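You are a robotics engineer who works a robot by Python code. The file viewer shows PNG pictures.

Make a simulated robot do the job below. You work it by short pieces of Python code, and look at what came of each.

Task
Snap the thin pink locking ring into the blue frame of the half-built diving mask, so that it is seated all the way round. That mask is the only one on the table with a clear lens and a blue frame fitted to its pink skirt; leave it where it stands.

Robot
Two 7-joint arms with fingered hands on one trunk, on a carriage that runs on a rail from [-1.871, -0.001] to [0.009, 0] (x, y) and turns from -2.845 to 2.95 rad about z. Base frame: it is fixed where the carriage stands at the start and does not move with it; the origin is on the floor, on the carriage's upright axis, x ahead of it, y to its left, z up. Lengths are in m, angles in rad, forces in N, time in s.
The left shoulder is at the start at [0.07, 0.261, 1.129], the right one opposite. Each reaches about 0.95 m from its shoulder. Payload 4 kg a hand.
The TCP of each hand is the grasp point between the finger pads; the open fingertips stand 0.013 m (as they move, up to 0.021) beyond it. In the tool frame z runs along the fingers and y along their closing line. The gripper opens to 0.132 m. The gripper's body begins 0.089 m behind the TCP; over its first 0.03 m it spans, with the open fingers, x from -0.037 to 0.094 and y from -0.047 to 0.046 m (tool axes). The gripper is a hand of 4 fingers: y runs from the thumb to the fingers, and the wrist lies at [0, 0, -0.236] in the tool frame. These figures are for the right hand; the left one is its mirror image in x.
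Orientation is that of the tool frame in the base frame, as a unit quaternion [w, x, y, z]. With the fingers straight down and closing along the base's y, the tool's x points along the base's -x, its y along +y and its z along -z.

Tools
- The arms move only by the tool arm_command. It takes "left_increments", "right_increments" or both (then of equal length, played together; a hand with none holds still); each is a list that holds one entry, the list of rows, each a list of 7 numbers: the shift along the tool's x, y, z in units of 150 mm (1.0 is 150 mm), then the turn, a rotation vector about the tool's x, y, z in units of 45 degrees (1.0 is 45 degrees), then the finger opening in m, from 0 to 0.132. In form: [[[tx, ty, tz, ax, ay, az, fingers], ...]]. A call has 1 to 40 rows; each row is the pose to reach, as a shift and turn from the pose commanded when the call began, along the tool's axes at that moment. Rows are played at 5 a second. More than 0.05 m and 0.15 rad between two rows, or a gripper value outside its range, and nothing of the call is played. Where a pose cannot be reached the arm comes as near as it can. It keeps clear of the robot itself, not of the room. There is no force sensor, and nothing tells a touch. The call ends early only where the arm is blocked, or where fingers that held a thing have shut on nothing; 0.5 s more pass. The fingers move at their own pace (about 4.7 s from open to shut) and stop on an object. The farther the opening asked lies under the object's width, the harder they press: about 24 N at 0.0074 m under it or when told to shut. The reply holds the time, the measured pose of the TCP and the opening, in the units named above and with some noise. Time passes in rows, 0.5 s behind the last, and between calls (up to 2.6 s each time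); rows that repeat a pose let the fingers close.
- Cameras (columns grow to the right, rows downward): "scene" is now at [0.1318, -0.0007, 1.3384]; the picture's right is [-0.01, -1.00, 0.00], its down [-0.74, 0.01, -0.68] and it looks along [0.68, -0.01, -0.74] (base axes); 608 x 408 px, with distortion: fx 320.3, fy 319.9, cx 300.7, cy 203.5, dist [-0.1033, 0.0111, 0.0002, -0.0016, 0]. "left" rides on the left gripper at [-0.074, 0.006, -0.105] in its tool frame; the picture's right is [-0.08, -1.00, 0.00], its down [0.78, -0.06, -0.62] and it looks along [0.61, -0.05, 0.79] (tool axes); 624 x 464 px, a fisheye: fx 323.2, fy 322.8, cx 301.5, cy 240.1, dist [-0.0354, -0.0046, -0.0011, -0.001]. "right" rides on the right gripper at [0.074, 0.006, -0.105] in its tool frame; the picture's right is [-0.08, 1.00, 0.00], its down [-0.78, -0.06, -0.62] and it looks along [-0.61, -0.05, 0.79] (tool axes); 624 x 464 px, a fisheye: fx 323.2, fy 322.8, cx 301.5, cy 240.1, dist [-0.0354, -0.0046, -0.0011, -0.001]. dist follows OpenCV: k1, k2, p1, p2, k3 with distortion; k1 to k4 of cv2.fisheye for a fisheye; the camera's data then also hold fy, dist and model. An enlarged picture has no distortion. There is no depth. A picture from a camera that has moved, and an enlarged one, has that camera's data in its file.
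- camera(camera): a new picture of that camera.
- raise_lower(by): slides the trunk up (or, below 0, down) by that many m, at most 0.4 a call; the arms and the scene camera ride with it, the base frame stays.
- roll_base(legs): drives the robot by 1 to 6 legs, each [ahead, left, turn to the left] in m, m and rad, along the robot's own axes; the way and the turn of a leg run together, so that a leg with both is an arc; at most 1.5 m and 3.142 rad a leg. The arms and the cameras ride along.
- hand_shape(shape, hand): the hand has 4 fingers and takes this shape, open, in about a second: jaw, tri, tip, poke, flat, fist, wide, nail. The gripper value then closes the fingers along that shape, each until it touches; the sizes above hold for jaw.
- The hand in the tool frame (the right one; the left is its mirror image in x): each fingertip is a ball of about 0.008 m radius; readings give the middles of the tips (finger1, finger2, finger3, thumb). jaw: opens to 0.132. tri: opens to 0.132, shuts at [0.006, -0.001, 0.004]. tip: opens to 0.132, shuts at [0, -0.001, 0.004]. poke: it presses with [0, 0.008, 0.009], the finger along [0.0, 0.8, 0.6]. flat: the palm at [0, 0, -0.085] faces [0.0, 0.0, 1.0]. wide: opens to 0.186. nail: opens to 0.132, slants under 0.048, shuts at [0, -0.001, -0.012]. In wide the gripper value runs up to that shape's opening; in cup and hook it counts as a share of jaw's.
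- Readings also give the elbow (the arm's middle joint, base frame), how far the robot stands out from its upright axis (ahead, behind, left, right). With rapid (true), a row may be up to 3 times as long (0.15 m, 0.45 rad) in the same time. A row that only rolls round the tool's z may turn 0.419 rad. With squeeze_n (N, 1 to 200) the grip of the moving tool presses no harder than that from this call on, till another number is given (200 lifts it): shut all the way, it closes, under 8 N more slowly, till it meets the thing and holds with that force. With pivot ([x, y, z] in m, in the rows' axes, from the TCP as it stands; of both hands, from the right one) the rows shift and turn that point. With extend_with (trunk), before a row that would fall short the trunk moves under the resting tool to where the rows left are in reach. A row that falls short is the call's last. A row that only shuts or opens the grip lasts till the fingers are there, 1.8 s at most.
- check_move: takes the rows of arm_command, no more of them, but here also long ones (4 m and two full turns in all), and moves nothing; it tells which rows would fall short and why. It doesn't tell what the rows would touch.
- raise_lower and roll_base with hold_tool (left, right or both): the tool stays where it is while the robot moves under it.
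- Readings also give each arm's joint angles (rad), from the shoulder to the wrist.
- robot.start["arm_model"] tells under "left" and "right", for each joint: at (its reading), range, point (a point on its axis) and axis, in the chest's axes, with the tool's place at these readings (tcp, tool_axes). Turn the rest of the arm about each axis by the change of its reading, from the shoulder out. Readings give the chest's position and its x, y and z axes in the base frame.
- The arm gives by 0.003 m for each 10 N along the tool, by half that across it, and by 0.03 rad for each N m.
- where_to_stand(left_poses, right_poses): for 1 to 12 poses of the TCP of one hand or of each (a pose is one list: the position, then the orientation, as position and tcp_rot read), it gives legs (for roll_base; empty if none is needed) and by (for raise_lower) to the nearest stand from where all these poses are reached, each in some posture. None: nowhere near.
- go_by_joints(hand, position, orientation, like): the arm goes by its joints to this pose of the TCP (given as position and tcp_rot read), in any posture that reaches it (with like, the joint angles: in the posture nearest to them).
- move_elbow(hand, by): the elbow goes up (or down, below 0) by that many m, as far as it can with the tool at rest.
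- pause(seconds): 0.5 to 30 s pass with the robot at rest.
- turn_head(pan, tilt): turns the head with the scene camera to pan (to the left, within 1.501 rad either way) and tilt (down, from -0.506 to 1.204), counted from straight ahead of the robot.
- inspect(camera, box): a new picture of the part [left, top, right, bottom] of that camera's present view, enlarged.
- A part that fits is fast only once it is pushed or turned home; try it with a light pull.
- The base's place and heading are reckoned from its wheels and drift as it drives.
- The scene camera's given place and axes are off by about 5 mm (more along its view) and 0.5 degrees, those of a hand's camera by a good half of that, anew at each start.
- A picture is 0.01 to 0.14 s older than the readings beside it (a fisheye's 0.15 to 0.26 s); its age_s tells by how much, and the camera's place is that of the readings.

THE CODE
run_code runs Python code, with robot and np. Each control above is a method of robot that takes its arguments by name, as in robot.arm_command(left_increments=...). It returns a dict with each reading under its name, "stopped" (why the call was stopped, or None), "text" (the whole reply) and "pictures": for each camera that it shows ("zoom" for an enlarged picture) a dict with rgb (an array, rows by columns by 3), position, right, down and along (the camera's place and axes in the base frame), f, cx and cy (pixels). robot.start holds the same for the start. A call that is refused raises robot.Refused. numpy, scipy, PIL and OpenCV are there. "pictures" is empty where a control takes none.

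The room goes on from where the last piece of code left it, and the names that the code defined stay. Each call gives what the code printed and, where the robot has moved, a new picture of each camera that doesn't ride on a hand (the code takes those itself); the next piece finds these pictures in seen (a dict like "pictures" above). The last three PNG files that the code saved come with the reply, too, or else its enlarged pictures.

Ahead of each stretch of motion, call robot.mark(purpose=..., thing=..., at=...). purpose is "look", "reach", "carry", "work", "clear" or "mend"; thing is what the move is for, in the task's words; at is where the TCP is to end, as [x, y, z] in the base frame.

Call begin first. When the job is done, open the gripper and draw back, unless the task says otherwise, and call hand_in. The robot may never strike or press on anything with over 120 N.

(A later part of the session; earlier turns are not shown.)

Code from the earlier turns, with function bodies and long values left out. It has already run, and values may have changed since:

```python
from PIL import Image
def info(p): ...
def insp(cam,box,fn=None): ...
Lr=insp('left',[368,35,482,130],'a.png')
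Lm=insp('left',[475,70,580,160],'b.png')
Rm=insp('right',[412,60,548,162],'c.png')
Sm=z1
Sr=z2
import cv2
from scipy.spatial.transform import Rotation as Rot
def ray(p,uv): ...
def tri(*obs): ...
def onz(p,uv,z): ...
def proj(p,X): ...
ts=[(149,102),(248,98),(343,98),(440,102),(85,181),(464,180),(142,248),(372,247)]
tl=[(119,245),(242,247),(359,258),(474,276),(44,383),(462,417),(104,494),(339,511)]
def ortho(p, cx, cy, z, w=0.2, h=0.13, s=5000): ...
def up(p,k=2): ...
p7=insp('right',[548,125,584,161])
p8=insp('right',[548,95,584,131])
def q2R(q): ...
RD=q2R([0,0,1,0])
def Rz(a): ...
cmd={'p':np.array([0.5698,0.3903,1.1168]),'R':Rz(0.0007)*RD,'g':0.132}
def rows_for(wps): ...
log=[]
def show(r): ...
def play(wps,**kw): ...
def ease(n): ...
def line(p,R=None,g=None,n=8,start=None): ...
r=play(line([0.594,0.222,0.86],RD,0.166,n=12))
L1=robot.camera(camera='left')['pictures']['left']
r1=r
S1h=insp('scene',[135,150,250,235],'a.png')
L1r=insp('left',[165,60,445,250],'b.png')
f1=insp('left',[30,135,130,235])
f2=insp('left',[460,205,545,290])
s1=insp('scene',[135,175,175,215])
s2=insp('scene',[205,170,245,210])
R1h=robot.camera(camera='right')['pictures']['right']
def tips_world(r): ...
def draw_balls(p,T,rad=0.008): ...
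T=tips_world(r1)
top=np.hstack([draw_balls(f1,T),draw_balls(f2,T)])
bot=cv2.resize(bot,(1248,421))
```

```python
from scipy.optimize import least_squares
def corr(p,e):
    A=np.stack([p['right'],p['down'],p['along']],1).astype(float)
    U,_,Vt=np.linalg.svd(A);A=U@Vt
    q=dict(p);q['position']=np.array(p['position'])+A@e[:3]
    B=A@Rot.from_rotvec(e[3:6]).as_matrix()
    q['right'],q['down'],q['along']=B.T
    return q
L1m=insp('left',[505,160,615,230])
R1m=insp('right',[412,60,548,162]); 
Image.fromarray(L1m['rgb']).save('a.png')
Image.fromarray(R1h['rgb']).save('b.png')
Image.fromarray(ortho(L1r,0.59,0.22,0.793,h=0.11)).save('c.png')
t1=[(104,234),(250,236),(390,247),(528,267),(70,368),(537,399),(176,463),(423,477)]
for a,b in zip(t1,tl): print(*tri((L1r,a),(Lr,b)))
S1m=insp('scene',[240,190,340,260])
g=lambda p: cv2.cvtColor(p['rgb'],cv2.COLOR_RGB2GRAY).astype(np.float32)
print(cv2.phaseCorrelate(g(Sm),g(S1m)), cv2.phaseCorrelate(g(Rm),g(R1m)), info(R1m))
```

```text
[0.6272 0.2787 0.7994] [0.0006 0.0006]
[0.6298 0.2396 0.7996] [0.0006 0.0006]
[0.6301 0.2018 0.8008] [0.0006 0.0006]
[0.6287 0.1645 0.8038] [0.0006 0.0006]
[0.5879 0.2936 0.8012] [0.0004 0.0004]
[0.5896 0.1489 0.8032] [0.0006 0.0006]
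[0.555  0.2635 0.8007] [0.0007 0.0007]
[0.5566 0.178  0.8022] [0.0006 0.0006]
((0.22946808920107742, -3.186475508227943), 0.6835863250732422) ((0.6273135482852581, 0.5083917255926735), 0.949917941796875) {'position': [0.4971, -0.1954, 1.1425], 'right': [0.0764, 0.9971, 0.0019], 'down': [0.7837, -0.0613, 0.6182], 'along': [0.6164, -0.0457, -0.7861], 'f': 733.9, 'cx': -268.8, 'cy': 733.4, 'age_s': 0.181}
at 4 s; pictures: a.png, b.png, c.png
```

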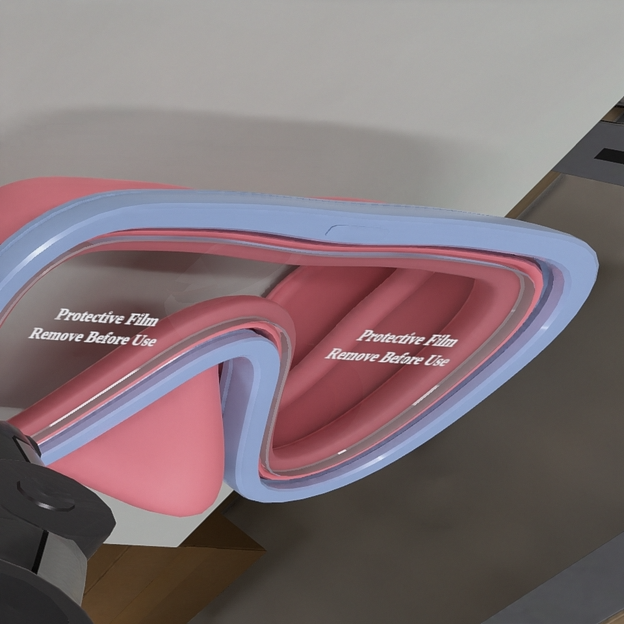

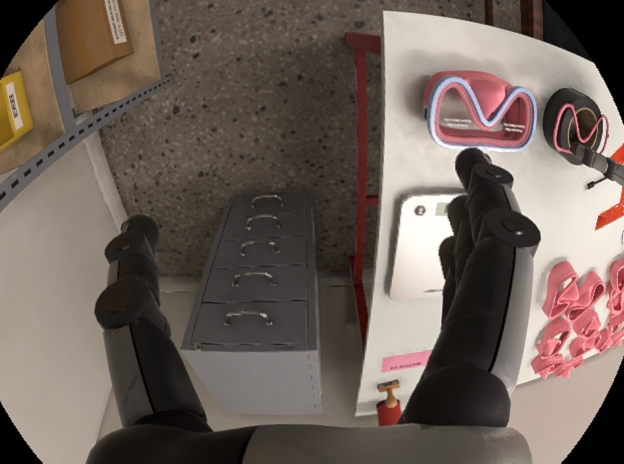

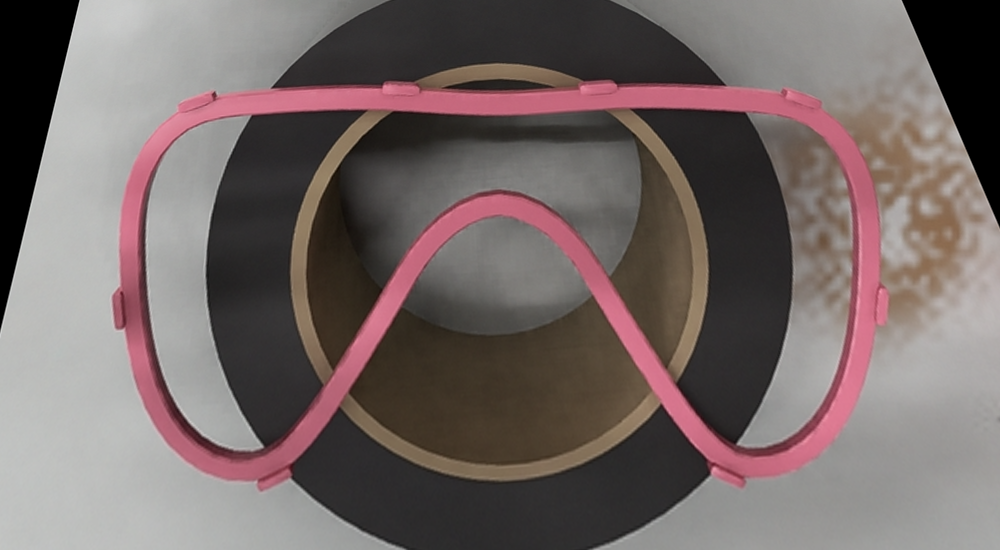

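```python
# observations: (point name, camera, pose id, picture, uv, sigma px)
OBS=[]
names=['T1','T2','T3','T4','TL','TR','BL','BR']
for n,a,b,c in zip(names,ts,tl,t1):
    OBS+= [(n,'S','S0',Sr,a,1.5),(n,'L','L0',Lr,b,1.5),(n,'L','L1',L1r,c,1.5)]
OBS+=[('T4','R','R0',p7,(146,410),3),('T3','R','R0',p7,(357,407),3),('T2','R','R0',p7,(567,391),3),('TR','R','R0',p7,(197,190),3),('BR','R','R0',p8,(1009-624,253),3)]
for n,a,b,c,d in [('x1',(139,150),(143,355),(395,397),(32,333)),('x2',(231,150),(205,360),(310,403),(156,343)),('x3',(363,149),(293,367),(188,413),(329,354)),('x4',(455,148),(354,372),(105,419),(447,363))]:
    OBS+=[(n,'S','S0',Sm,a,1),(n,'L','L0',Lm,b,1),(n,'R','R0',Rm,c,1),(n,'L','L1',L1m,d,1.5)]
OBS+=[('sp','L','L1',L1r,(578,461),1.5),('sp','L','L0',Lr,(464,550),1.5),('sp','S','S0',Sr,(453,328),1.5),('sp','R','R0',Rm,(403,197),1.5)]
OBS+=[('tail','L','L1',L1r,(299,511),1.5),('tail','L','L0',Lr,(204,561),1.5),('tail','S','S0',Sr,(249,296),1.5),('tail','R','R0',p8,(1044-624,88),3)]
k=1248/1216
SIL=[('L',f1,T[0],0.008,[(362,220),(395,223),(430,235),(455,251),(472,275),(481,297)],None),
('L',f1,T[1],0.008,[(440,404),(465,403),(497,406),(525,421),(542,443),(548,467)],None),
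('L',f1,T[2],0.008,[(525,545),(552,545),(578,555),(593,572),(599,597)],None),
('L',f2,T[3],0.009,[(117,270),(118,245),(133,215),(166,189),(206,174),(256,169),(301,173)],None),
('S',s1,T[2],0.008,[(u/k,(v-624)/k) for u,v in [(277,950),(272,968),(258,978),(235,982),(210,979),(192,968)]],'S1'),
('S',s2,T[3],0.009,[((u-624)/k,(v-624)/k) for u,v in [(985,915),(997,935),(1015,945),(1035,948),(1055,943),(1068,934)]],'S1')]
def bundle(OBS,SIL,flat=[names],verbose=True):
    pts=sorted({o[0] for o in OBS}); poses=sorted({o[2] for o in OBS}|{s[5] for s in SIL if s[5]})
    X0=np.array([tri(*[(o[3],o[4]) for o in OBS if o[0]==n])[0] for n in pts])
    def unpack(x):
        E={c:x[6*i:6*i+6] for i,c in enumerate('SLR')}
        P={c:x[18+6*i:24+6*i] for i,c in enumerate(poses)}
        j=18+6*len(poses)
        return E,P,dict(zip(pts,x[j:j+3*len(pts)].reshape(-1,3))),x[j+3*len(pts):].reshape(-1,4)
    def res(x):
        E,P,X,D=unpack(x);o=[]
        for n,c,pid,p,uv,s in OBS: o+=list((proj(corr(p,E[c]+P[pid]),X[n])[0]-uv)/s)
        for (c,p,C,rad,uvs,pid),d in zip(SIL,D):
            q=corr(p,E[c]+(P[pid] if pid else 0))
            for uv in uvs:
                a,dd=ray(q,uv);o.append((np.linalg.norm(np.cross(C+d[:3]-a,dd))-rad-d[3])/0.0004)
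            o+=list(d/np.array([.0005,.0005,.0005,.0004]))
        for c in 'SLR':
            o+=list(E[c]/(np.array([.004,.004,.006,.007,.007,.007])*(1 if c=='S' else 0.6)))
        for c in poses: o+=list(P[c]/np.array([.0005]*3+[.0015]*3))
        for grp in flat:
            zs=np.array([X[n][2] for n in grp]);o+=list((zs-zs.mean())/0.0002)
        return np.array(o)
    x0=np.concatenate([np.zeros(18+6*len(poses)),X0.ravel(),np.zeros(4*len(SIL))])
    s=least_squares(res,x0,x_scale=0.001)
    E,P,X,D=unpack(s.x); sd=unpack(np.sqrt(np.diag(np.linalg.inv(s.jac.T@s.jac))))
    if verbose:
        print('cost',2*s.cost,len(s.fun)-len(x0))
        for c in E: print(c,E[c],sd[0][c])
        for c in P: print(c,P[c])
        for n in X: print(n,X[n],sd[2][n])
        print(D)
    return E,P,X
E,P,X=bundle(OBS,SIL)
```

```text
cost 7696.9193735067365 108
S [ 0.0252  0.0198  0.0052  0.042  -0.033  -0.0071] [0.0025 0.0028 0.0021 0.0042 0.0039 0.0025]
L [ 0.0009  0.0066  0.0016  0.0184 -0.0017  0.0198] [0.0006 0.0005 0.0005 0.0028 0.0023 0.0021]
R [-0.0032  0.0081  0.022   0.0753  0.0154  0.0369] [0.0015 0.0015 0.002  0.0034 0.003  0.0027]
L0 [-0.0003  0.0002  0.001  -0.0001 -0.0047  0.0014]
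L1 [-0.0006  0.0003 -0.0012  0.0021  0.0029  0.0023]
R0 [-0.0001  0.0004  0.0004  0.0096  0.002   0.0047]
S0 [ 0.0007  0.0004  0.0002  0.0011  0.0007 -0.001 ]
S1 [-0.0003 -0.0001 -0.0002  0.0008 -0.0022  0.0006]
BL [0.5538 0.2607 0.8055] [0.0008 0.0007 0.001 ]
BR [0.5534 0.1772 0.8065] [0.0008 0.0007 0.001 ]
T1 [0.6261 0.2758 0.806 ] [0.0007 0.0007 0.001 ]
T2 [0.6281 0.2379 0.8066] [0.0007 0.0007 0.001 ]
T3 [0.6277 0.2    0.8064] [0.0007 0.0007 0.001 ]
T4 [0.6249 0.1609 0.8062] [0.0007 0.0007 0.001 ]
TL [0.5869 0.2908 0.8057] [0.0007 0.0007 0.001 ]
TR [0.5854 0.1469 0.8064] [0.0007 0.0007 0.001 ]
sp [0.5376 0.1131 0.7691] [0.0008 0.0008 0.0011]
tail [0.5329 0.2124 0.7845] [0.0008 0.0007 0.0011]
x1 [0.5953 0.08   0.81  ] [0.0008 0.0008 0.001 ]
x2 [0.5945 0.0449 0.8103] [0.0008 0.0008 0.001 ]
x3 [ 0.5938 -0.0051  0.8107] [0.0009 0.0009 0.0011]
x4 [ 0.5931 -0.0397  0.8115] [0.0009 0.001  0.0011]
[[ 0.0003  0.0003  0.0001  0.    ]
 [-0.0001 -0.0002 -0.0001  0.0001]
 [ 0.0005  0.0007  0.0001 -0.0002]
 [-0.0008  0.0002  0.0004 -0.0001]
 [-0.0001 -0.0004 -0.0003  0.0005]
 [ 0.0001  0.0001  0.0001  0.0001]]
at 4 s; pictures: none, as the robot has not moved
```

```python
for n in sorted({o[0] for o in OBS}): print(n,*tri(*[(o[3],o[4]) for o in OBS if o[0]==n]))
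OBS=[o for o in OBS if o[0]!='tail']
E,P,X=bundle(OBS,SIL)
for n,c,pid,p,uv,s in OBS:
    e=proj(corr(p,E[c]+P[pid]),X[n])[0]-uv
    if np.abs(e).max()>1.5*s: print(n,pid,e)
```

```text
BL [0.5517 0.2634 0.7944] [0.0017 0.0028 0.0017]
BR [0.5537 0.1778 0.7983] [0.0058 0.0026 0.0015 0.0046]
T1 [0.6257 0.2793 0.7937] [0.0019 0.0027 0.001 ]
T2 [0.6285 0.2406 0.799 ] [0.0059 0.0021 0.0013 0.0051]
T3 [0.6286 0.2025 0.799 ] [0.0062 0.0022 0.0014 0.005 ]
T4 [0.6265 0.1633 0.7984] [0.0061 0.0025 0.0015 0.0044]
TL [0.5851 0.2942 0.7941] [0.002  0.003  0.0021]
TR [0.5866 0.148  0.7986] [0.0067 0.0028 0.002  0.0049]
sp [0.5368 0.113  0.7614] [0.0125 0.01   0.0373 0.0223]
tail [0.5302 0.2141 0.7799] [0.0092 0.0018 0.0106 0.0159]
x1 [0.5982 0.082  0.8022] [0.0063 0.0022 0.0041 0.0019]
x2 [0.5982 0.0468 0.8022] [0.0065 0.0026 0.0037 0.0022]
x3 [ 0.5987 -0.0038  0.8016] [0.0065 0.0027 0.0032 0.0023]
x4 [ 0.5988 -0.0391  0.8015] [0.0064 0.003  0.0028 0.0023]
cost 6264.728505882154 103
S [ 0.0244  0.0102  0.0056  0.0273 -0.0318 -0.0094] [0.0026 0.0028 0.0022 0.0042 0.004  0.0025]
L [ 0.0015  0.0053  0.0011  0.0089 -0.0036  0.0148] [0.0006 0.0005 0.0005 0.0028 0.0023 0.0022]
R [ 0.0035 -0.      0.0169  0.0431  0.0051  0.0208] [0.0015 0.0015 0.002  0.0035 0.0031 0.0027]
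L0 [-0.0003  0.0003  0.0003  0.0006 -0.0028  0.0005]
L1 [-0.0003  0.0002 -0.0008  0.0003  0.0012  0.0019]
R0 [ 0.0002 -0.      0.0003  0.0055  0.0006  0.0026]
S0 [ 0.0007  0.0004  0.0002  0.      0.0011 -0.0013]
S1 [-0.0003 -0.0002 -0.0002  0.0012 -0.0025  0.0009]
BL [0.5519 0.2606 0.8025] [0.0008 0.0007 0.001 ]
BR [0.5522 0.1754 0.803 ] [0.0008 0.0007 0.001 ]
T1 [0.6247 0.2761 0.8028] [0.0007 0.0007 0.001 ]
T2 [0.6269 0.2372 0.803 ] [0.0007 0.0007 0.001 ]
T3 [0.6265 0.1992 0.803 ] [0.0007 0.0007 0.001 ]
T4 [0.6238 0.16   0.8029] [0.0007 0.0007 0.001 ]
TL [0.5851 0.2911 0.8026] [0.0007 0.0007 0.001 ]
TR [0.5842 0.1455 0.8031] [0.0007 0.0007 0.001 ]
sp [0.5373 0.1113 0.7654] [0.0008 0.0008 0.0011]
x1 [0.5946 0.0791 0.808 ] [0.0008 0.0008 0.001 ]
x2 [0.5939 0.0443 0.8086] [0.0008 0.0008 0.001 ]
x3 [ 0.5936 -0.0054  0.8092] [0.0009 0.0009 0.0011]
x4 [ 0.5931 -0.0397  0.81  ] [0.0009 0.001  0.0011]
[[ 0.0003  0.0003  0.0001  0.    ]
 [-0.0002 -0.0002 -0.0001  0.    ]
 [ 0.0003  0.0007  0.0002 -0.0003]
 [-0.0003 -0.0001  0.0003  0.    ]
 [-0.0001 -0.0005 -0.0004  0.0005]
 [ 0.0001  0.0002  0.0001  0.0001]]
T1 S0 [-0.2581 -2.525 ]
T2 S0 [-1.4845 -2.3448]
T4 S0 [-2.629   0.1585]
TL S0 [-5.0104 -6.6936]
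TL L1 [3.2026 1.1667]
TR S0 [-7.6794 -2.702 ]
BL S0 [-9.0363 -5.6192]
BL L0 [4.2414 1.6544]
BL L1 [4.1547 0.7607]
BR S0 [-11.0635  -4.7125]
BR L0 [ 2.4785 -0.1566]
T3 R0 [-5.702  -4.8327]
T2 R0 [-5.3282 -6.9822]
TR R0 [-15.1848  -8.6342]
BR R0 [-15.0703 -15.2995]
x1 S0 [-5.494   0.5422]
x1 L0 [ 2.2651 -0.2424]
x1 R0 [-2.7411 -2.1092]
x1 L1 [ 2.6748 -0.0139]
x2 S0 [-5.2945  1.1162]
x2 L0 [2.129  0.8689]
x2 R0 [-2.8707 -0.7161]
x3 S0 [-4.9787  2.4918]
x3 L0 [1.6835 1.2349]
x3 R0 [-2.72    1.0321]
x4 S0 [-5.0387  3.5213]
x4 L0 [1.0371 1.9643]
x4 R0 [-2.8766  2.6718]
x4 L1 [2.3794 1.653 ]
sp L1 [-25.7055   0.0476]
sp L0 [-20.3922 -12.2952]
sp S0 [88.8767  9.233 ]
sp R0 [51.1555 18.9243]
at 4 s; pictures: none, as the robot has not moved
```

```python
OBS=[o for o in OBS if not(o[0]=='sp' and o[1]=='S')]+[('sp','S','S0',Sm,(108,377),1.5)]
print(*tri(*[(o[3],o[4]) for o in OBS if o[0]=='sp']))
E,P,X=bundle(OBS,SIL)
for n,c,pid,p,uv,s in OBS:
    e=proj(corr(p,E[c]+P[pid]),X[n])[0]-uv
    if np.abs(e).max()>1.5*s: print(n,pid,e)
```

```text
[0.532  0.0933 0.746 ] [0.0017 0.0031 0.0034 0.0054]
cost 47.788905677902434 103
S [ 0.0024 -0.005  -0.0075  0.0027  0.0006 -0.0024] [0.0026 0.0029 0.0021 0.0042 0.004  0.0025]
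L [ 0.0008  0.0033  0.0016 -0.0012  0.0007  0.0042] [0.0006 0.0005 0.0006 0.0028 0.0023 0.0022]
R [-0.0007 -0.0027  0.      0.0035 -0.0029 -0.0019] [0.0015 0.0015 0.002  0.0034 0.003  0.0027]
L0 [-0.0001  0.     -0.     -0.0003 -0.0008  0.0007]
L1 [ 0.     -0.     -0.0001  0.0002  0.0009 -0.001 ]
R0 [-0.     -0.0001  0.      0.0004 -0.0004 -0.0002]
S0 [ 0.     -0.      0.0001 -0.0003  0.0004 -0.0002]
S1 [ 0.     -0.0001 -0.0001  0.0004 -0.0004  0.0001]
BL [0.5509 0.2616 0.8015] [0.0008 0.0007 0.001 ]
BR [0.5515 0.1753 0.8014] [0.0008 0.0007 0.001 ]
T1 [0.6235 0.2768 0.8015] [0.0007 0.0007 0.001 ]
T2 [0.6259 0.2379 0.8015] [0.0007 0.0007 0.001 ]
T3 [0.6259 0.1999 0.8015] [0.0007 0.0007 0.001 ]
T4 [0.6238 0.1607 0.8014] [0.0007 0.0007 0.001 ]
TL [0.5838 0.2919 0.8015] [0.0007 0.0007 0.001 ]
TR [0.584  0.1456 0.8015] [0.0008 0.0007 0.001 ]
sp [0.5295 0.0908 0.7493] [0.0009 0.0008 0.0012]
x1 [0.5954 0.0794 0.8052] [0.0008 0.0008 0.001 ]
x2 [0.5953 0.0441 0.8054] [0.0008 0.0008 0.001 ]
x3 [ 0.5956 -0.0065  0.8052] [0.0009 0.0009 0.0011]
x4 [ 0.5955 -0.0417  0.8054] [0.0009 0.001  0.0012]
[[ 0.      0.0001  0.0001 -0.    ]
 [-0.0004 -0.0004 -0.0001 -0.    ]
 [ 0.0001  0.0004  0.0003 -0.0004]
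 [ 0.0005 -0.     -0.0003  0.0005]
 [ 0.0002 -0.0004 -0.0001  0.0003]
 [-0.0001  0.0005 -0.      0.0004]]
at 4 s; pictures: none, as the robot has not moved
```

```python
cL1r=corr(L1r,E['L']+P['L1']);cLr=corr(Lr,E['L']+P['L0']);cSr=corr(Sr,E['S']+P['S0'])
cSm=corr(Sm,E['S']+P['S0']);cLm=corr(Lm,E['L']+P['L0']);cRm=corr(Rm,E['R']+P['R0']);cL1m=corr(L1m,E['L']+P['L1'])
def pinkmask(im):
    im=im.astype(int);return ((im[...,0]-im[...,1]>50)&(im[...,2]-im[...,1]>2)).astype(np.uint8)
o=ortho(cLr,0.59,0.2187,0.7995,h=0.11);m=pinkmask(o)
n,lab,st,cen=cv2.connectedComponentsWithStats(m);i=1+np.argmax(st[1:,4]);m=(lab==i).astype(np.uint8)
print('com',0.59-(cen[i][1]-275)/5000,0.2187-(cen[i][0]-500)/5000,st[i])
cs,_=cv2.findContours(m,cv2.RETR_CCOMP,cv2.CHAIN_APPROX_NONE);cs=sorted(cs,key=len)[::-1][:2]
from scipy.spatial import cKDTree
from scipy.ndimage import gaussian_filter1d
co,ci=[gaussian_filter1d(c[:,0].astype(float),4,axis=0,mode='wrap') for c in cs]
d,j=cKDTree(ci).query(co);mid=(co+ci[j])/2;print('width mm',np.percentile(d,[5,50,95])/5)
midw=np.stack([0.59-(mid[:,1]-275)/5000,0.2187-(mid[:,0]-500)/5000],1)
for x in np.arange(0.56,0.625,0.004):
    row=np.where(m[int(round(275-(x-0.59)*5000))])[0];print(round(x,3),round((row[-1]-row[0]+1)/5000,4),round(0.2187-((row[-1]+row[0])/2-500)/5000,4))
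Image.fromarray(np.vstack([ortho(c,0.59,0.2187,0.801,h=0.11) for c in (cL1r,cLr,cSr)])).save('a.png')
Image.fromarray(np.vstack([np.hstack([ortho(c,0.59,0.0188,0.808,h=0.11) for c in cc]) for cc in ((cSm,cLm),(cRm,cL1m))])).save('b.png')
```

```text
com 0.591953111180076 0.21626135464349447 [  131    91   747   391 51556]
width mm [3.9472 4.4742 5.5098]
0.56 0.1324 0.2184
0.564 0.137 0.2185
0.568 0.14 0.2184
0.572 0.1424 0.2184
0.576 0.144 0.2184
0.58 0.146 0.2186
0.584 0.149 0.2179
0.588 0.1466 0.2185
0.592 0.147 0.2185
0.596 0.147 0.2185
0.6 0.1468 0.2184
0.604 0.1458 0.2185
0.608 0.144 0.2184
0.612 0.1408 0.2184
0.616 0.136 0.2184
0.62 0.128 0.2184
0.624 0.119 0.2175
at 4 s; pictures: a.png, b.png
```

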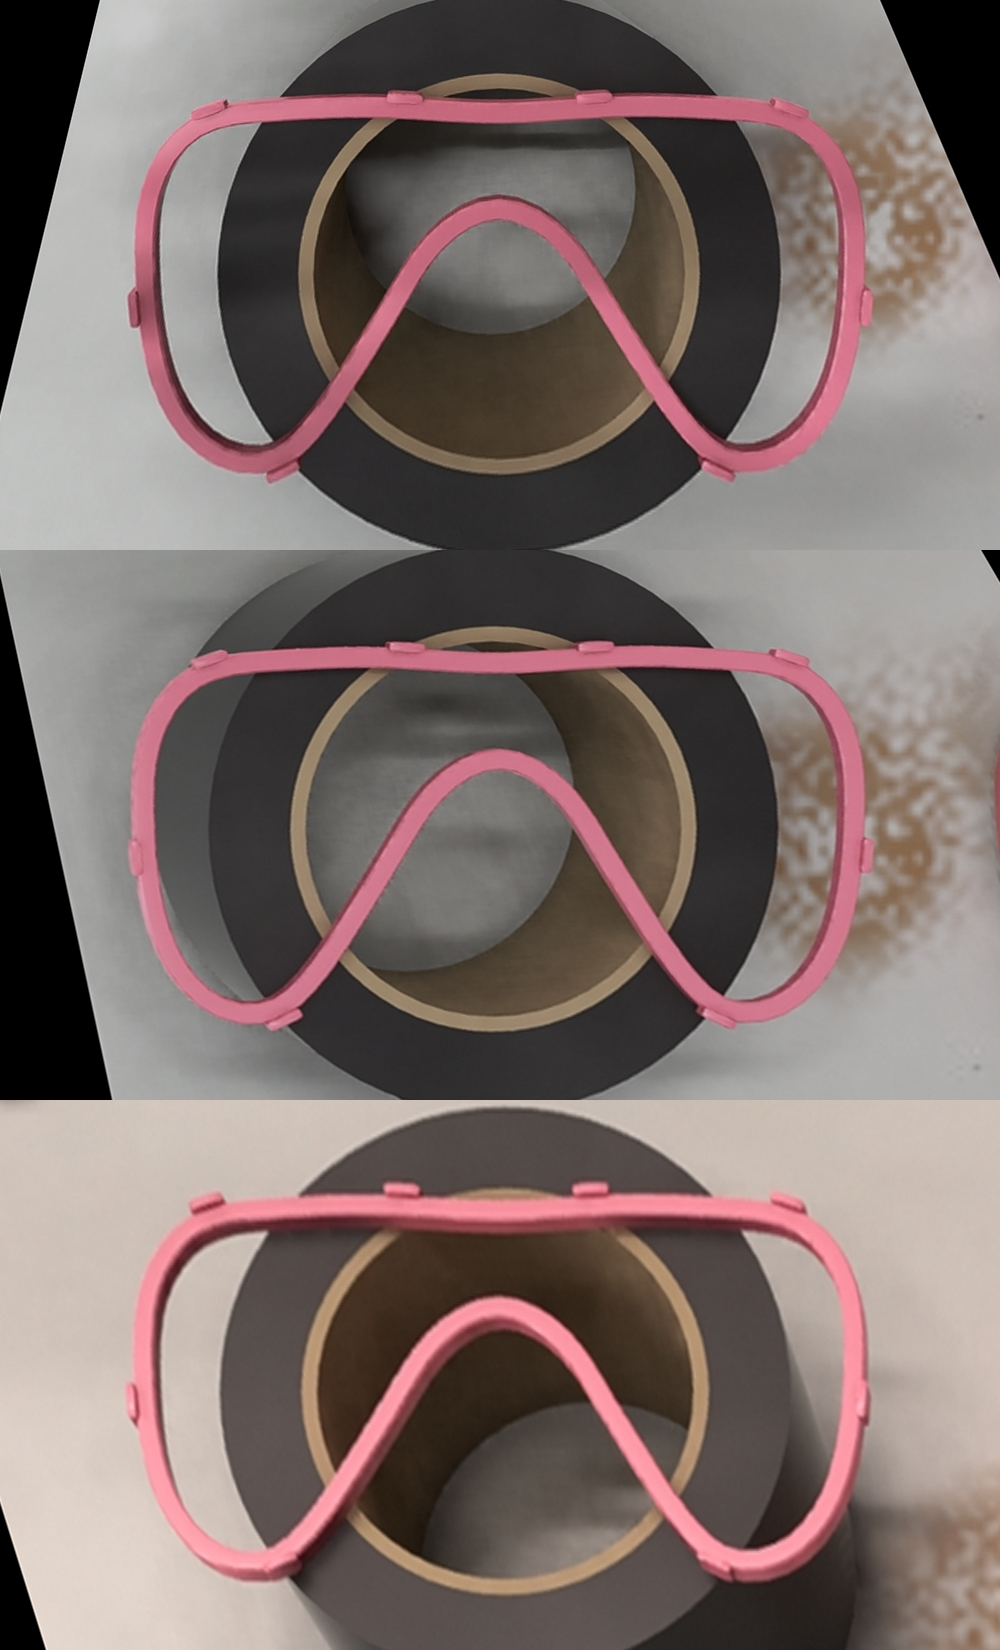

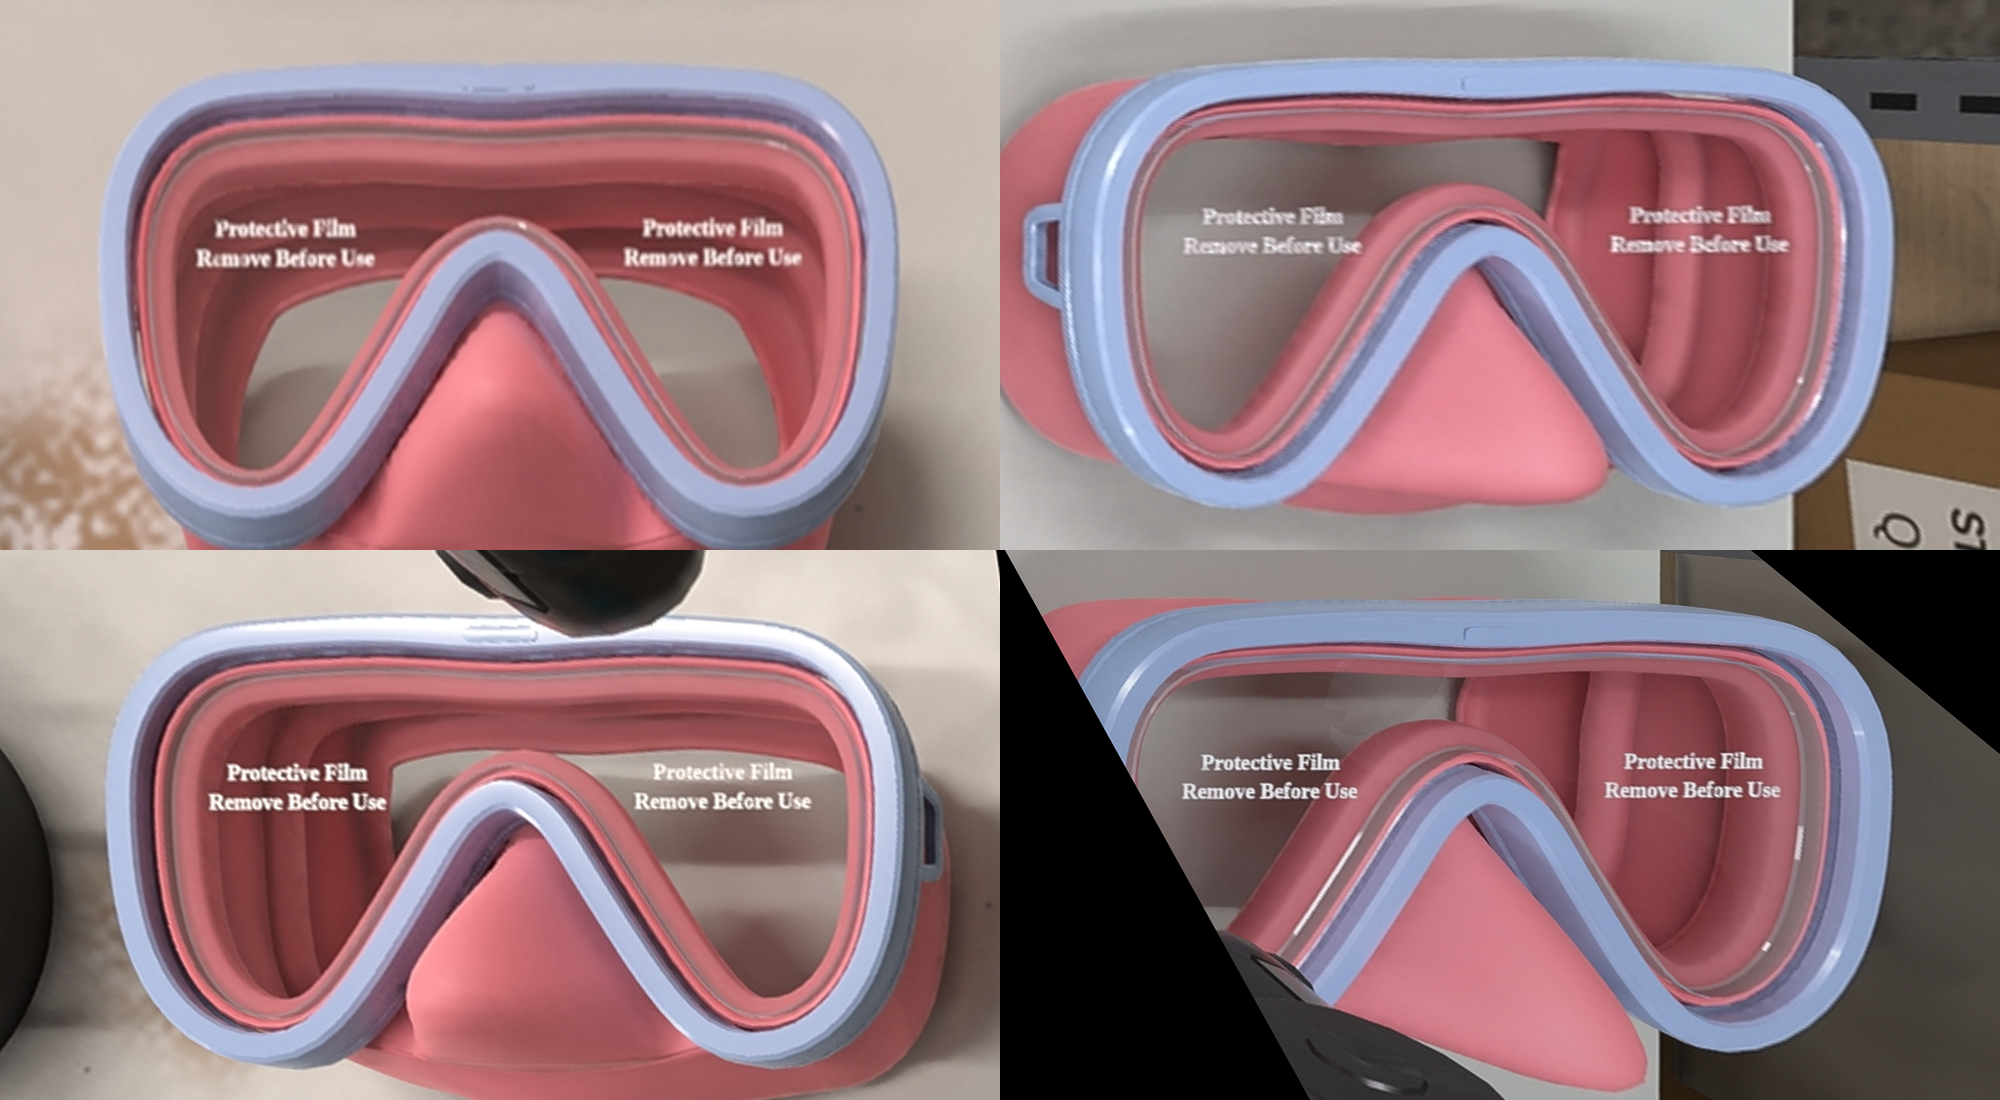

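```python
rr=robot.camera(camera='left'); print(rr['text'][:400])
robot.mark(purpose='reach',thing='pink locking ring',at=[0.594,0.2186,0.8032])
r2=play(line([0.5937,0.2181,0.8022],RD,0.155,n=6))
rr=robot.camera(camera='left');L2=rr['pictures']['left'];print(info(L2))
T2=tips_world(r2);print(T2)
Image.fromarray(draw_balls(corr(L2,E['L']),T2)).save('a.png')
def boxat(p,X,h):
    u,v=proj(p,X)[0];H,W=p['rgb'].shape[:2]
    return [int(max(0,u-h)),int(max(0,v-h)),int(min(W,u+h)),int(min(H,v+h))]
g1=insp('left',boxat(L2,T2[1],60));g2=insp('left',boxat(L2,T2[3],60))
Image.fromarray(np.hstack([draw_balls(corr(g,E['L']),T2) for g in (g1,g2)])).save('b.png')
S2=insp('scene',[150,185,250,250]);R2=insp('right',[535,100,595,160])
Image.fromarray(np.hstack([cv2.resize(draw_balls(corr(S2,E['S']),T2),(925,624)),draw_balls(corr(R2,E['R']),T2)])).save('c.png')
```

```text
taken
t 5.5 stopped None pos [0.5936, 0.2182, 0.8018] rot [0.0, -0.001, 1.0, 0.0] open 0.1572
 tips [[-0.023, 0.0849, -0.0022], [0.0001, 0.0845, -0.002], [0.0231, 0.0836, -0.0016], [0.0006, -0.0831, -0.0009]]  cmd [0.5937 0.2181 0.8022]
{'position': [0.6681, 0.223, 0.9065], 'right': [0.0787, -0.9969, -0.0007], 'down': [-0.784, -0.0623, 0.6176], 'along': [-0.6158, -0.0481, -0.7865], 'f': 323.2, 'cx': 301.5, 'cy': 240.1, 'fy': 322.8, 'dist': [-0.0354, -0.0046, -0.0011, -0.001], 'model': 'fisheye', 'age_s': 0.193}
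[[0.6164 0.3031 0.804 ]
 [0.5933 0.3027 0.8038]
 [0.5703 0.3018 0.8034]
 [0.5932 0.1351 0.8027]]
at 5 s; pictures: scene, a.png, b.png, c.png
```

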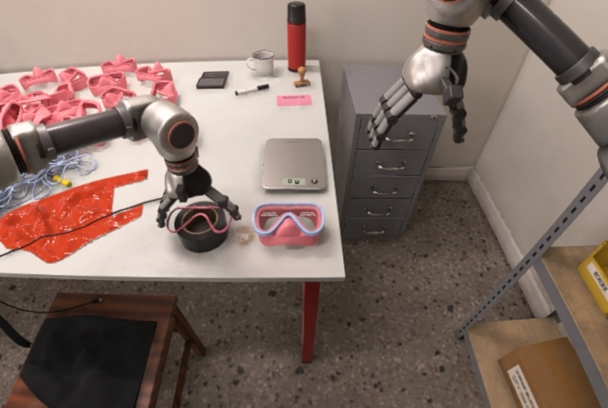

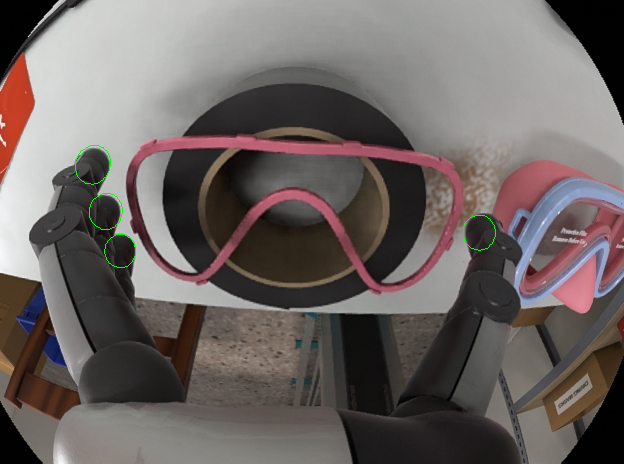

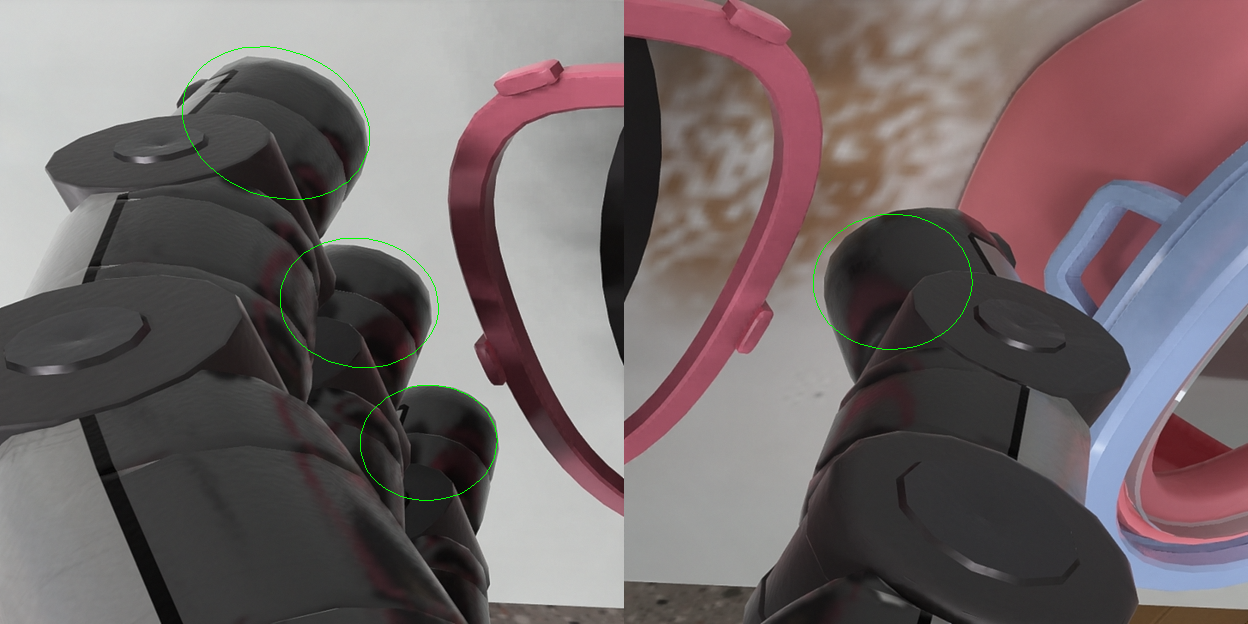

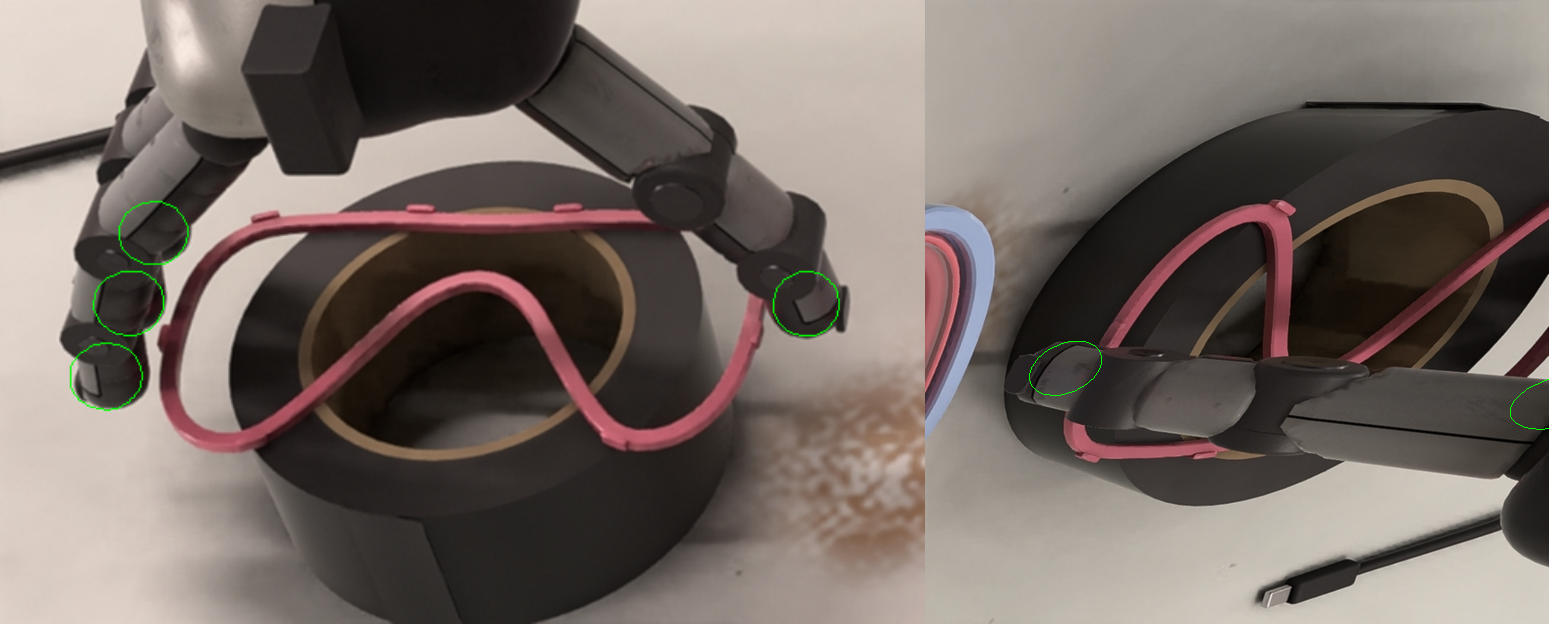

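```python
L2a=insp('left',[215,100,385,200]);L2b=insp('left',[180,230,400,330])
ims=[]
for g in (g1,g2,L2a,L2b):
    im=g['rgb'].copy()
    for n in names:
        u,v=proj(corr(g,E['L']),X[n])[0]
        if 0<u<624 and 0<v<624: cv2.drawMarker(im,(int(round(u)),int(round(v))),(0,255,0),cv2.MARKER_CROSS,9,1);print(n,round(u),round(v))
    ims.append(im)
Image.fromarray(np.vstack([np.hstack(ims[:2]),np.hstack(ims[2:])])).save('a.png')
```

```text
T1 519 70
TL 482 360
T4 153 16
TR 145 330
T2 125 274
T3 504 301
BL 76 317
BR 553 338
at 5 s; pictures: a.png
```

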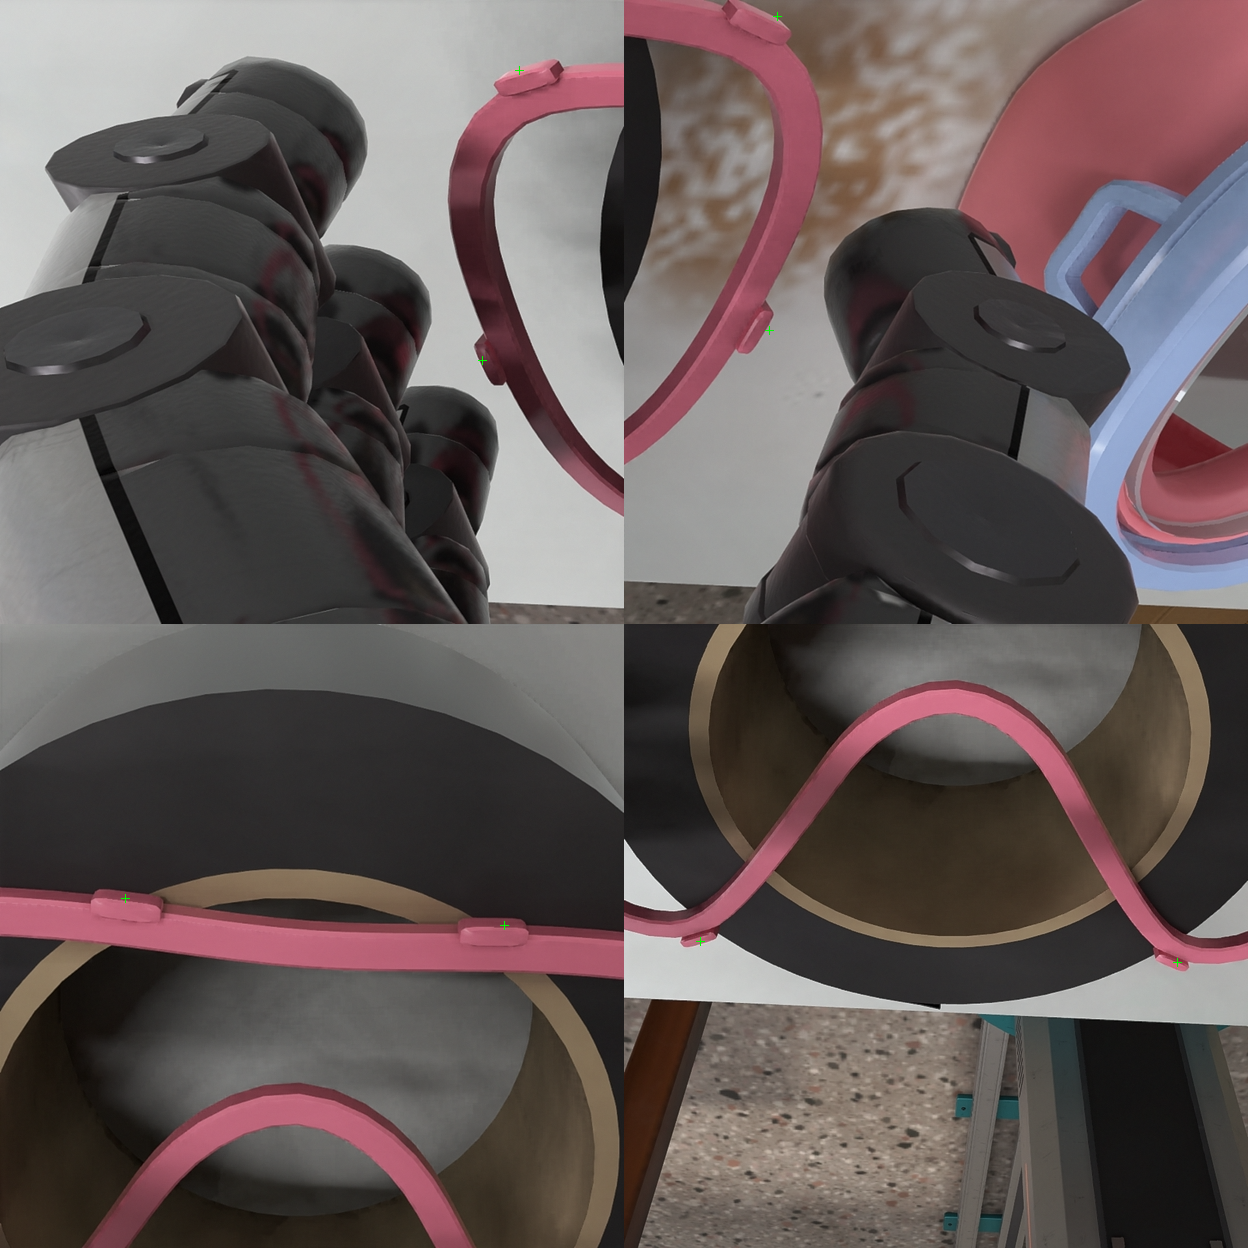

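```python
p=np.array([0.5937,0.2183,0.8008])
robot.mark(purpose='reach',thing='pink locking ring',at=p.tolist())
r3=play([(p,RD,0.155),(p,RD,0.135),(p,RD,0.135),(p,RD,0.135)],squeeze_n=5)
print(r3['text'][:600])
L3=robot.camera(camera='left')['pictures']['left'];print(info(L3))
T3=tips_world(r3);print(T3)
Image.fromarray(L3['rgb']).save('a.png')
g1b=insp('left',boxat(L3,T3[1],60));g2b=insp('left',boxat(L3,T3[3],60))
Image.fromarray(np.hstack([draw_balls(corr(g,E['L']),T3) for g in (g1b,g2b)])).save('b.png')
S3=insp('scene',[150,185,250,250],'c.png')
```

```text
t 7.4 stopped None pos [0.5936, 0.2183, 0.8014] rot [0.0, -0.002, 1.0, 0.0] open 0.1388
 tips [[-0.0227, 0.0741, 0.0051], [-0.0002, 0.0782, 0.0031], [0.0231, 0.0767, 0.0034], [0.0005, -0.081, 0.0012]]  cmd [0.5937 0.2183 0.8008]
time_s: 7.4
left_position: [0.5936, 0.2183, 0.8014]
left_tcp_rot: [0.0, -0.002, 1.0, 0.0]
left_opening: 0.1388
left_shape: wide
left_fingertips: [[-0.0227, 0.0741, 0.0051], [-0.0002, 0.0782, 0.0031], [0.0231, 0.0767, 0.0034], [0.0005, -0.081, 0.0012]]
left_joint angles: [1.51, 0.66, -1.728, 1.414, -1.588, 1.37, -0.81]
left_elbow: [0.3841, 0.4662, 1.1037]
right_position: [0.5698, -0.2012, 1.0369]
right_tcp_rot: [0.0, 0.0, 1.0, -0.001]
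right_opening: 0.1316
right_shape: jaw
right_fingertips: [[0.0229, 0.0735, 0.0054], [-0.0003, 0.0744, 0.005], [-0.0231, 0.0739, 0.0047], [0.0004, -0.075, 0.0045]]
{'position': [0.668, 0.2231, 0.9061], 'right': [0.0791, -0.9969, -0.001], 'down': [-0.7844, -0.0628, 0.617], 'along': [-0.6152, -0.0481, -0.7869], 'f': 323.2, 'cx': 301.5, 'cy': 240.1, 'fy': 322.8, 'dist': [-0.0354, -0.0046, -0.0011, -0.001], 'model': 'fisheye', 'age_s': 0.176}
[[0.616  0.2925 0.7963]
 [0.5935 0.2965 0.7983]
 [0.5702 0.2949 0.798 ]
 [0.5934 0.1373 0.8002]]
at 7 s; pictures: scene, a.png, b.png, c.png
```

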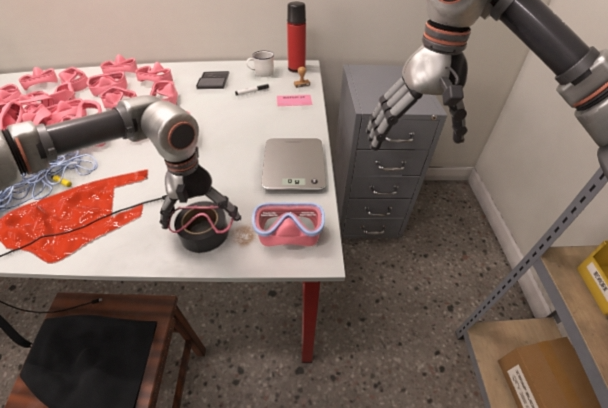

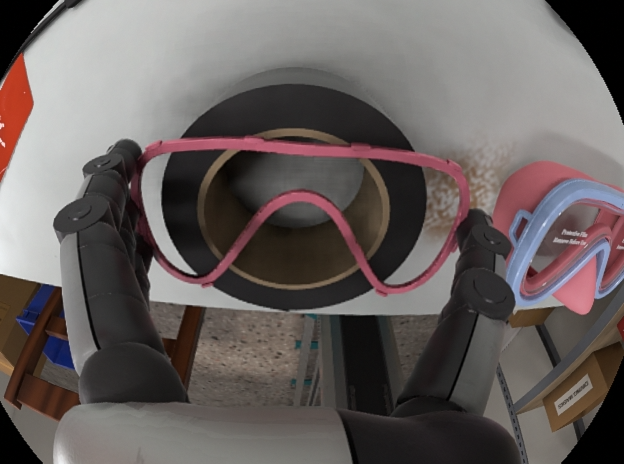

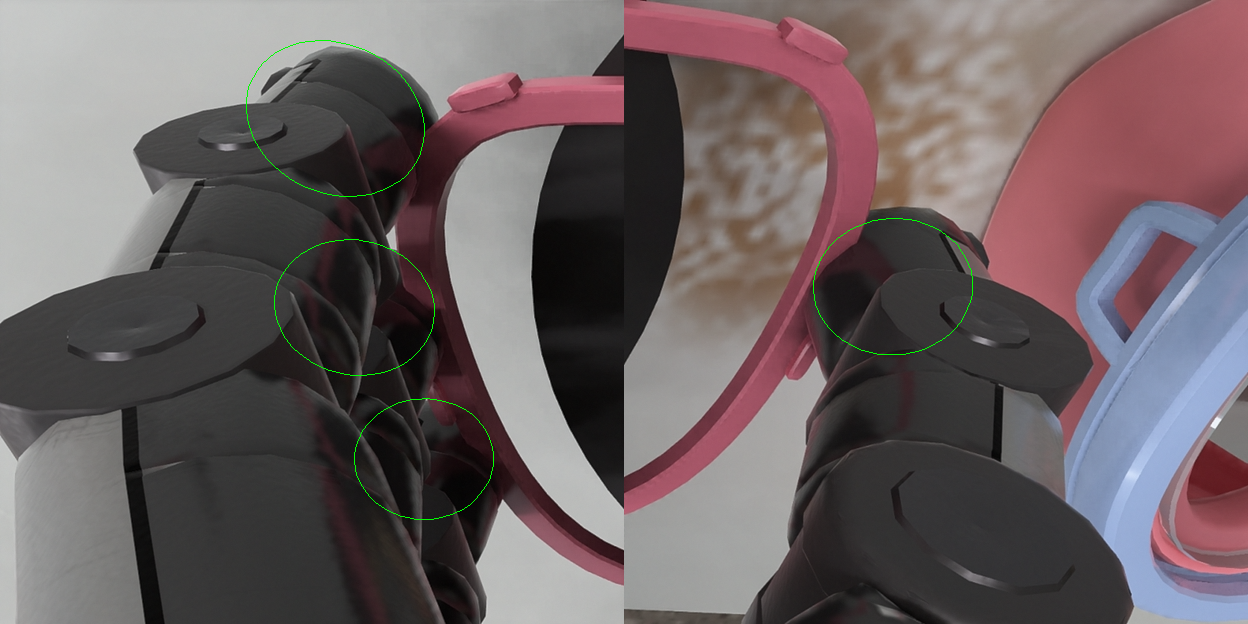

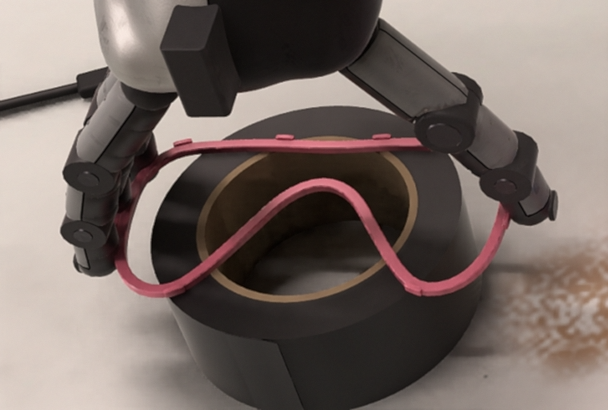

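```python
from scipy.interpolate import BSpline
def curve(ctrl,n,R=None,g=None):
    c=np.array([cmd['p']]+[np.array(x,float) for x in ctrl]);k=min(3,len(c)-1)
    t=np.r_[[0]*k,np.linspace(0,1,len(c)-k+1),[1]*k];u=np.linspace(0,1,400);q=BSpline(t,c,k)(u)
    s=np.r_[0,np.cumsum(np.linalg.norm(np.diff(q,axis=0),axis=1))];s/=s[-1]
    R=cmd['R'] if R is None else R;g=cmd['g'] if g is None else g;rv=(R*cmd['R'].inv()).as_rotvec()
    return [(np.array([np.interp(e,s,q[:,i]) for i in range(3)]),Rot.from_rotvec(rv*e)*cmd['R'],cmd['g']+(g-cmd['g'])*e) for e in ease(n)]
w=curve([[0.5937,0.2183,0.835],[0.5937,0.21,0.862],[0.5937,0.12,0.864],[0.5937,0.025,0.862],[0.5937,0.0205,0.85],[0.5937,0.0205,0.836]],16)
print(np.array([x[0] for x in w]))
robot.mark(purpose='carry',thing='pink locking ring',at=[0.5937,0.0205,0.82])
r4=play(w)
L4=robot.camera(camera='left')['pictures']['left'];print(info(L4))
Image.fromarray(L4['rgb']).save('a.png')
S4=insp('scene',[240,175,340,255],'b.png');R4=insp('right',[400,55,560,175],'c.png')
```

```text
[[0.5937 0.2183 0.8033]
 [0.5937 0.2182 0.8105]
 [0.5937 0.2174 0.8223]
 [0.5937 0.2143 0.8379]
 [0.5937 0.2026 0.8528]
 [0.5937 0.1817 0.8598]
 [0.5937 0.1579 0.8625]
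 [0.5937 0.133  0.8633]
 [0.5937 0.108  0.8633]
 [0.5937 0.0841 0.8629]
 [0.5937 0.062  0.8619]
 [0.5937 0.0427 0.8599]
 [0.5937 0.0276 0.8552]
 [0.5937 0.0212 0.8457]
 [0.5937 0.0205 0.8385]
 [0.5937 0.0205 0.836 ]]
t 11.1 stopped None pos [0.5939, 0.02, 0.8353] rot [0.0, -0.001, 1.0, 0.0] open 0.1361
 tips [[-0.0227, 0.0741, 0.0051], [-0.0002, 0.0782, 0.0031], [0.0229, 0.0755, 0.0042], [0.0005, -0.081, 0.0012]]  cmd [0.5937 0.0205 0.836 ]
{'position': [0.6681, 0.0261, 0.9405], 'right': [0.078, -0.9969, 0.0004], 'down': [-0.785, -0.0612, 0.6165], 'along': [-0.6146, -0.0485, -0.7874], 'f': 323.2, 'cx': 301.5, 'cy': 240.1, 'fy': 322.8, 'dist': [-0.0354, -0.0046, -0.0011, -0.001], 'model': 'fisheye', 'age_s': 0.193}
at 11 s; pictures: scene, a.png, b.png, c.png
```

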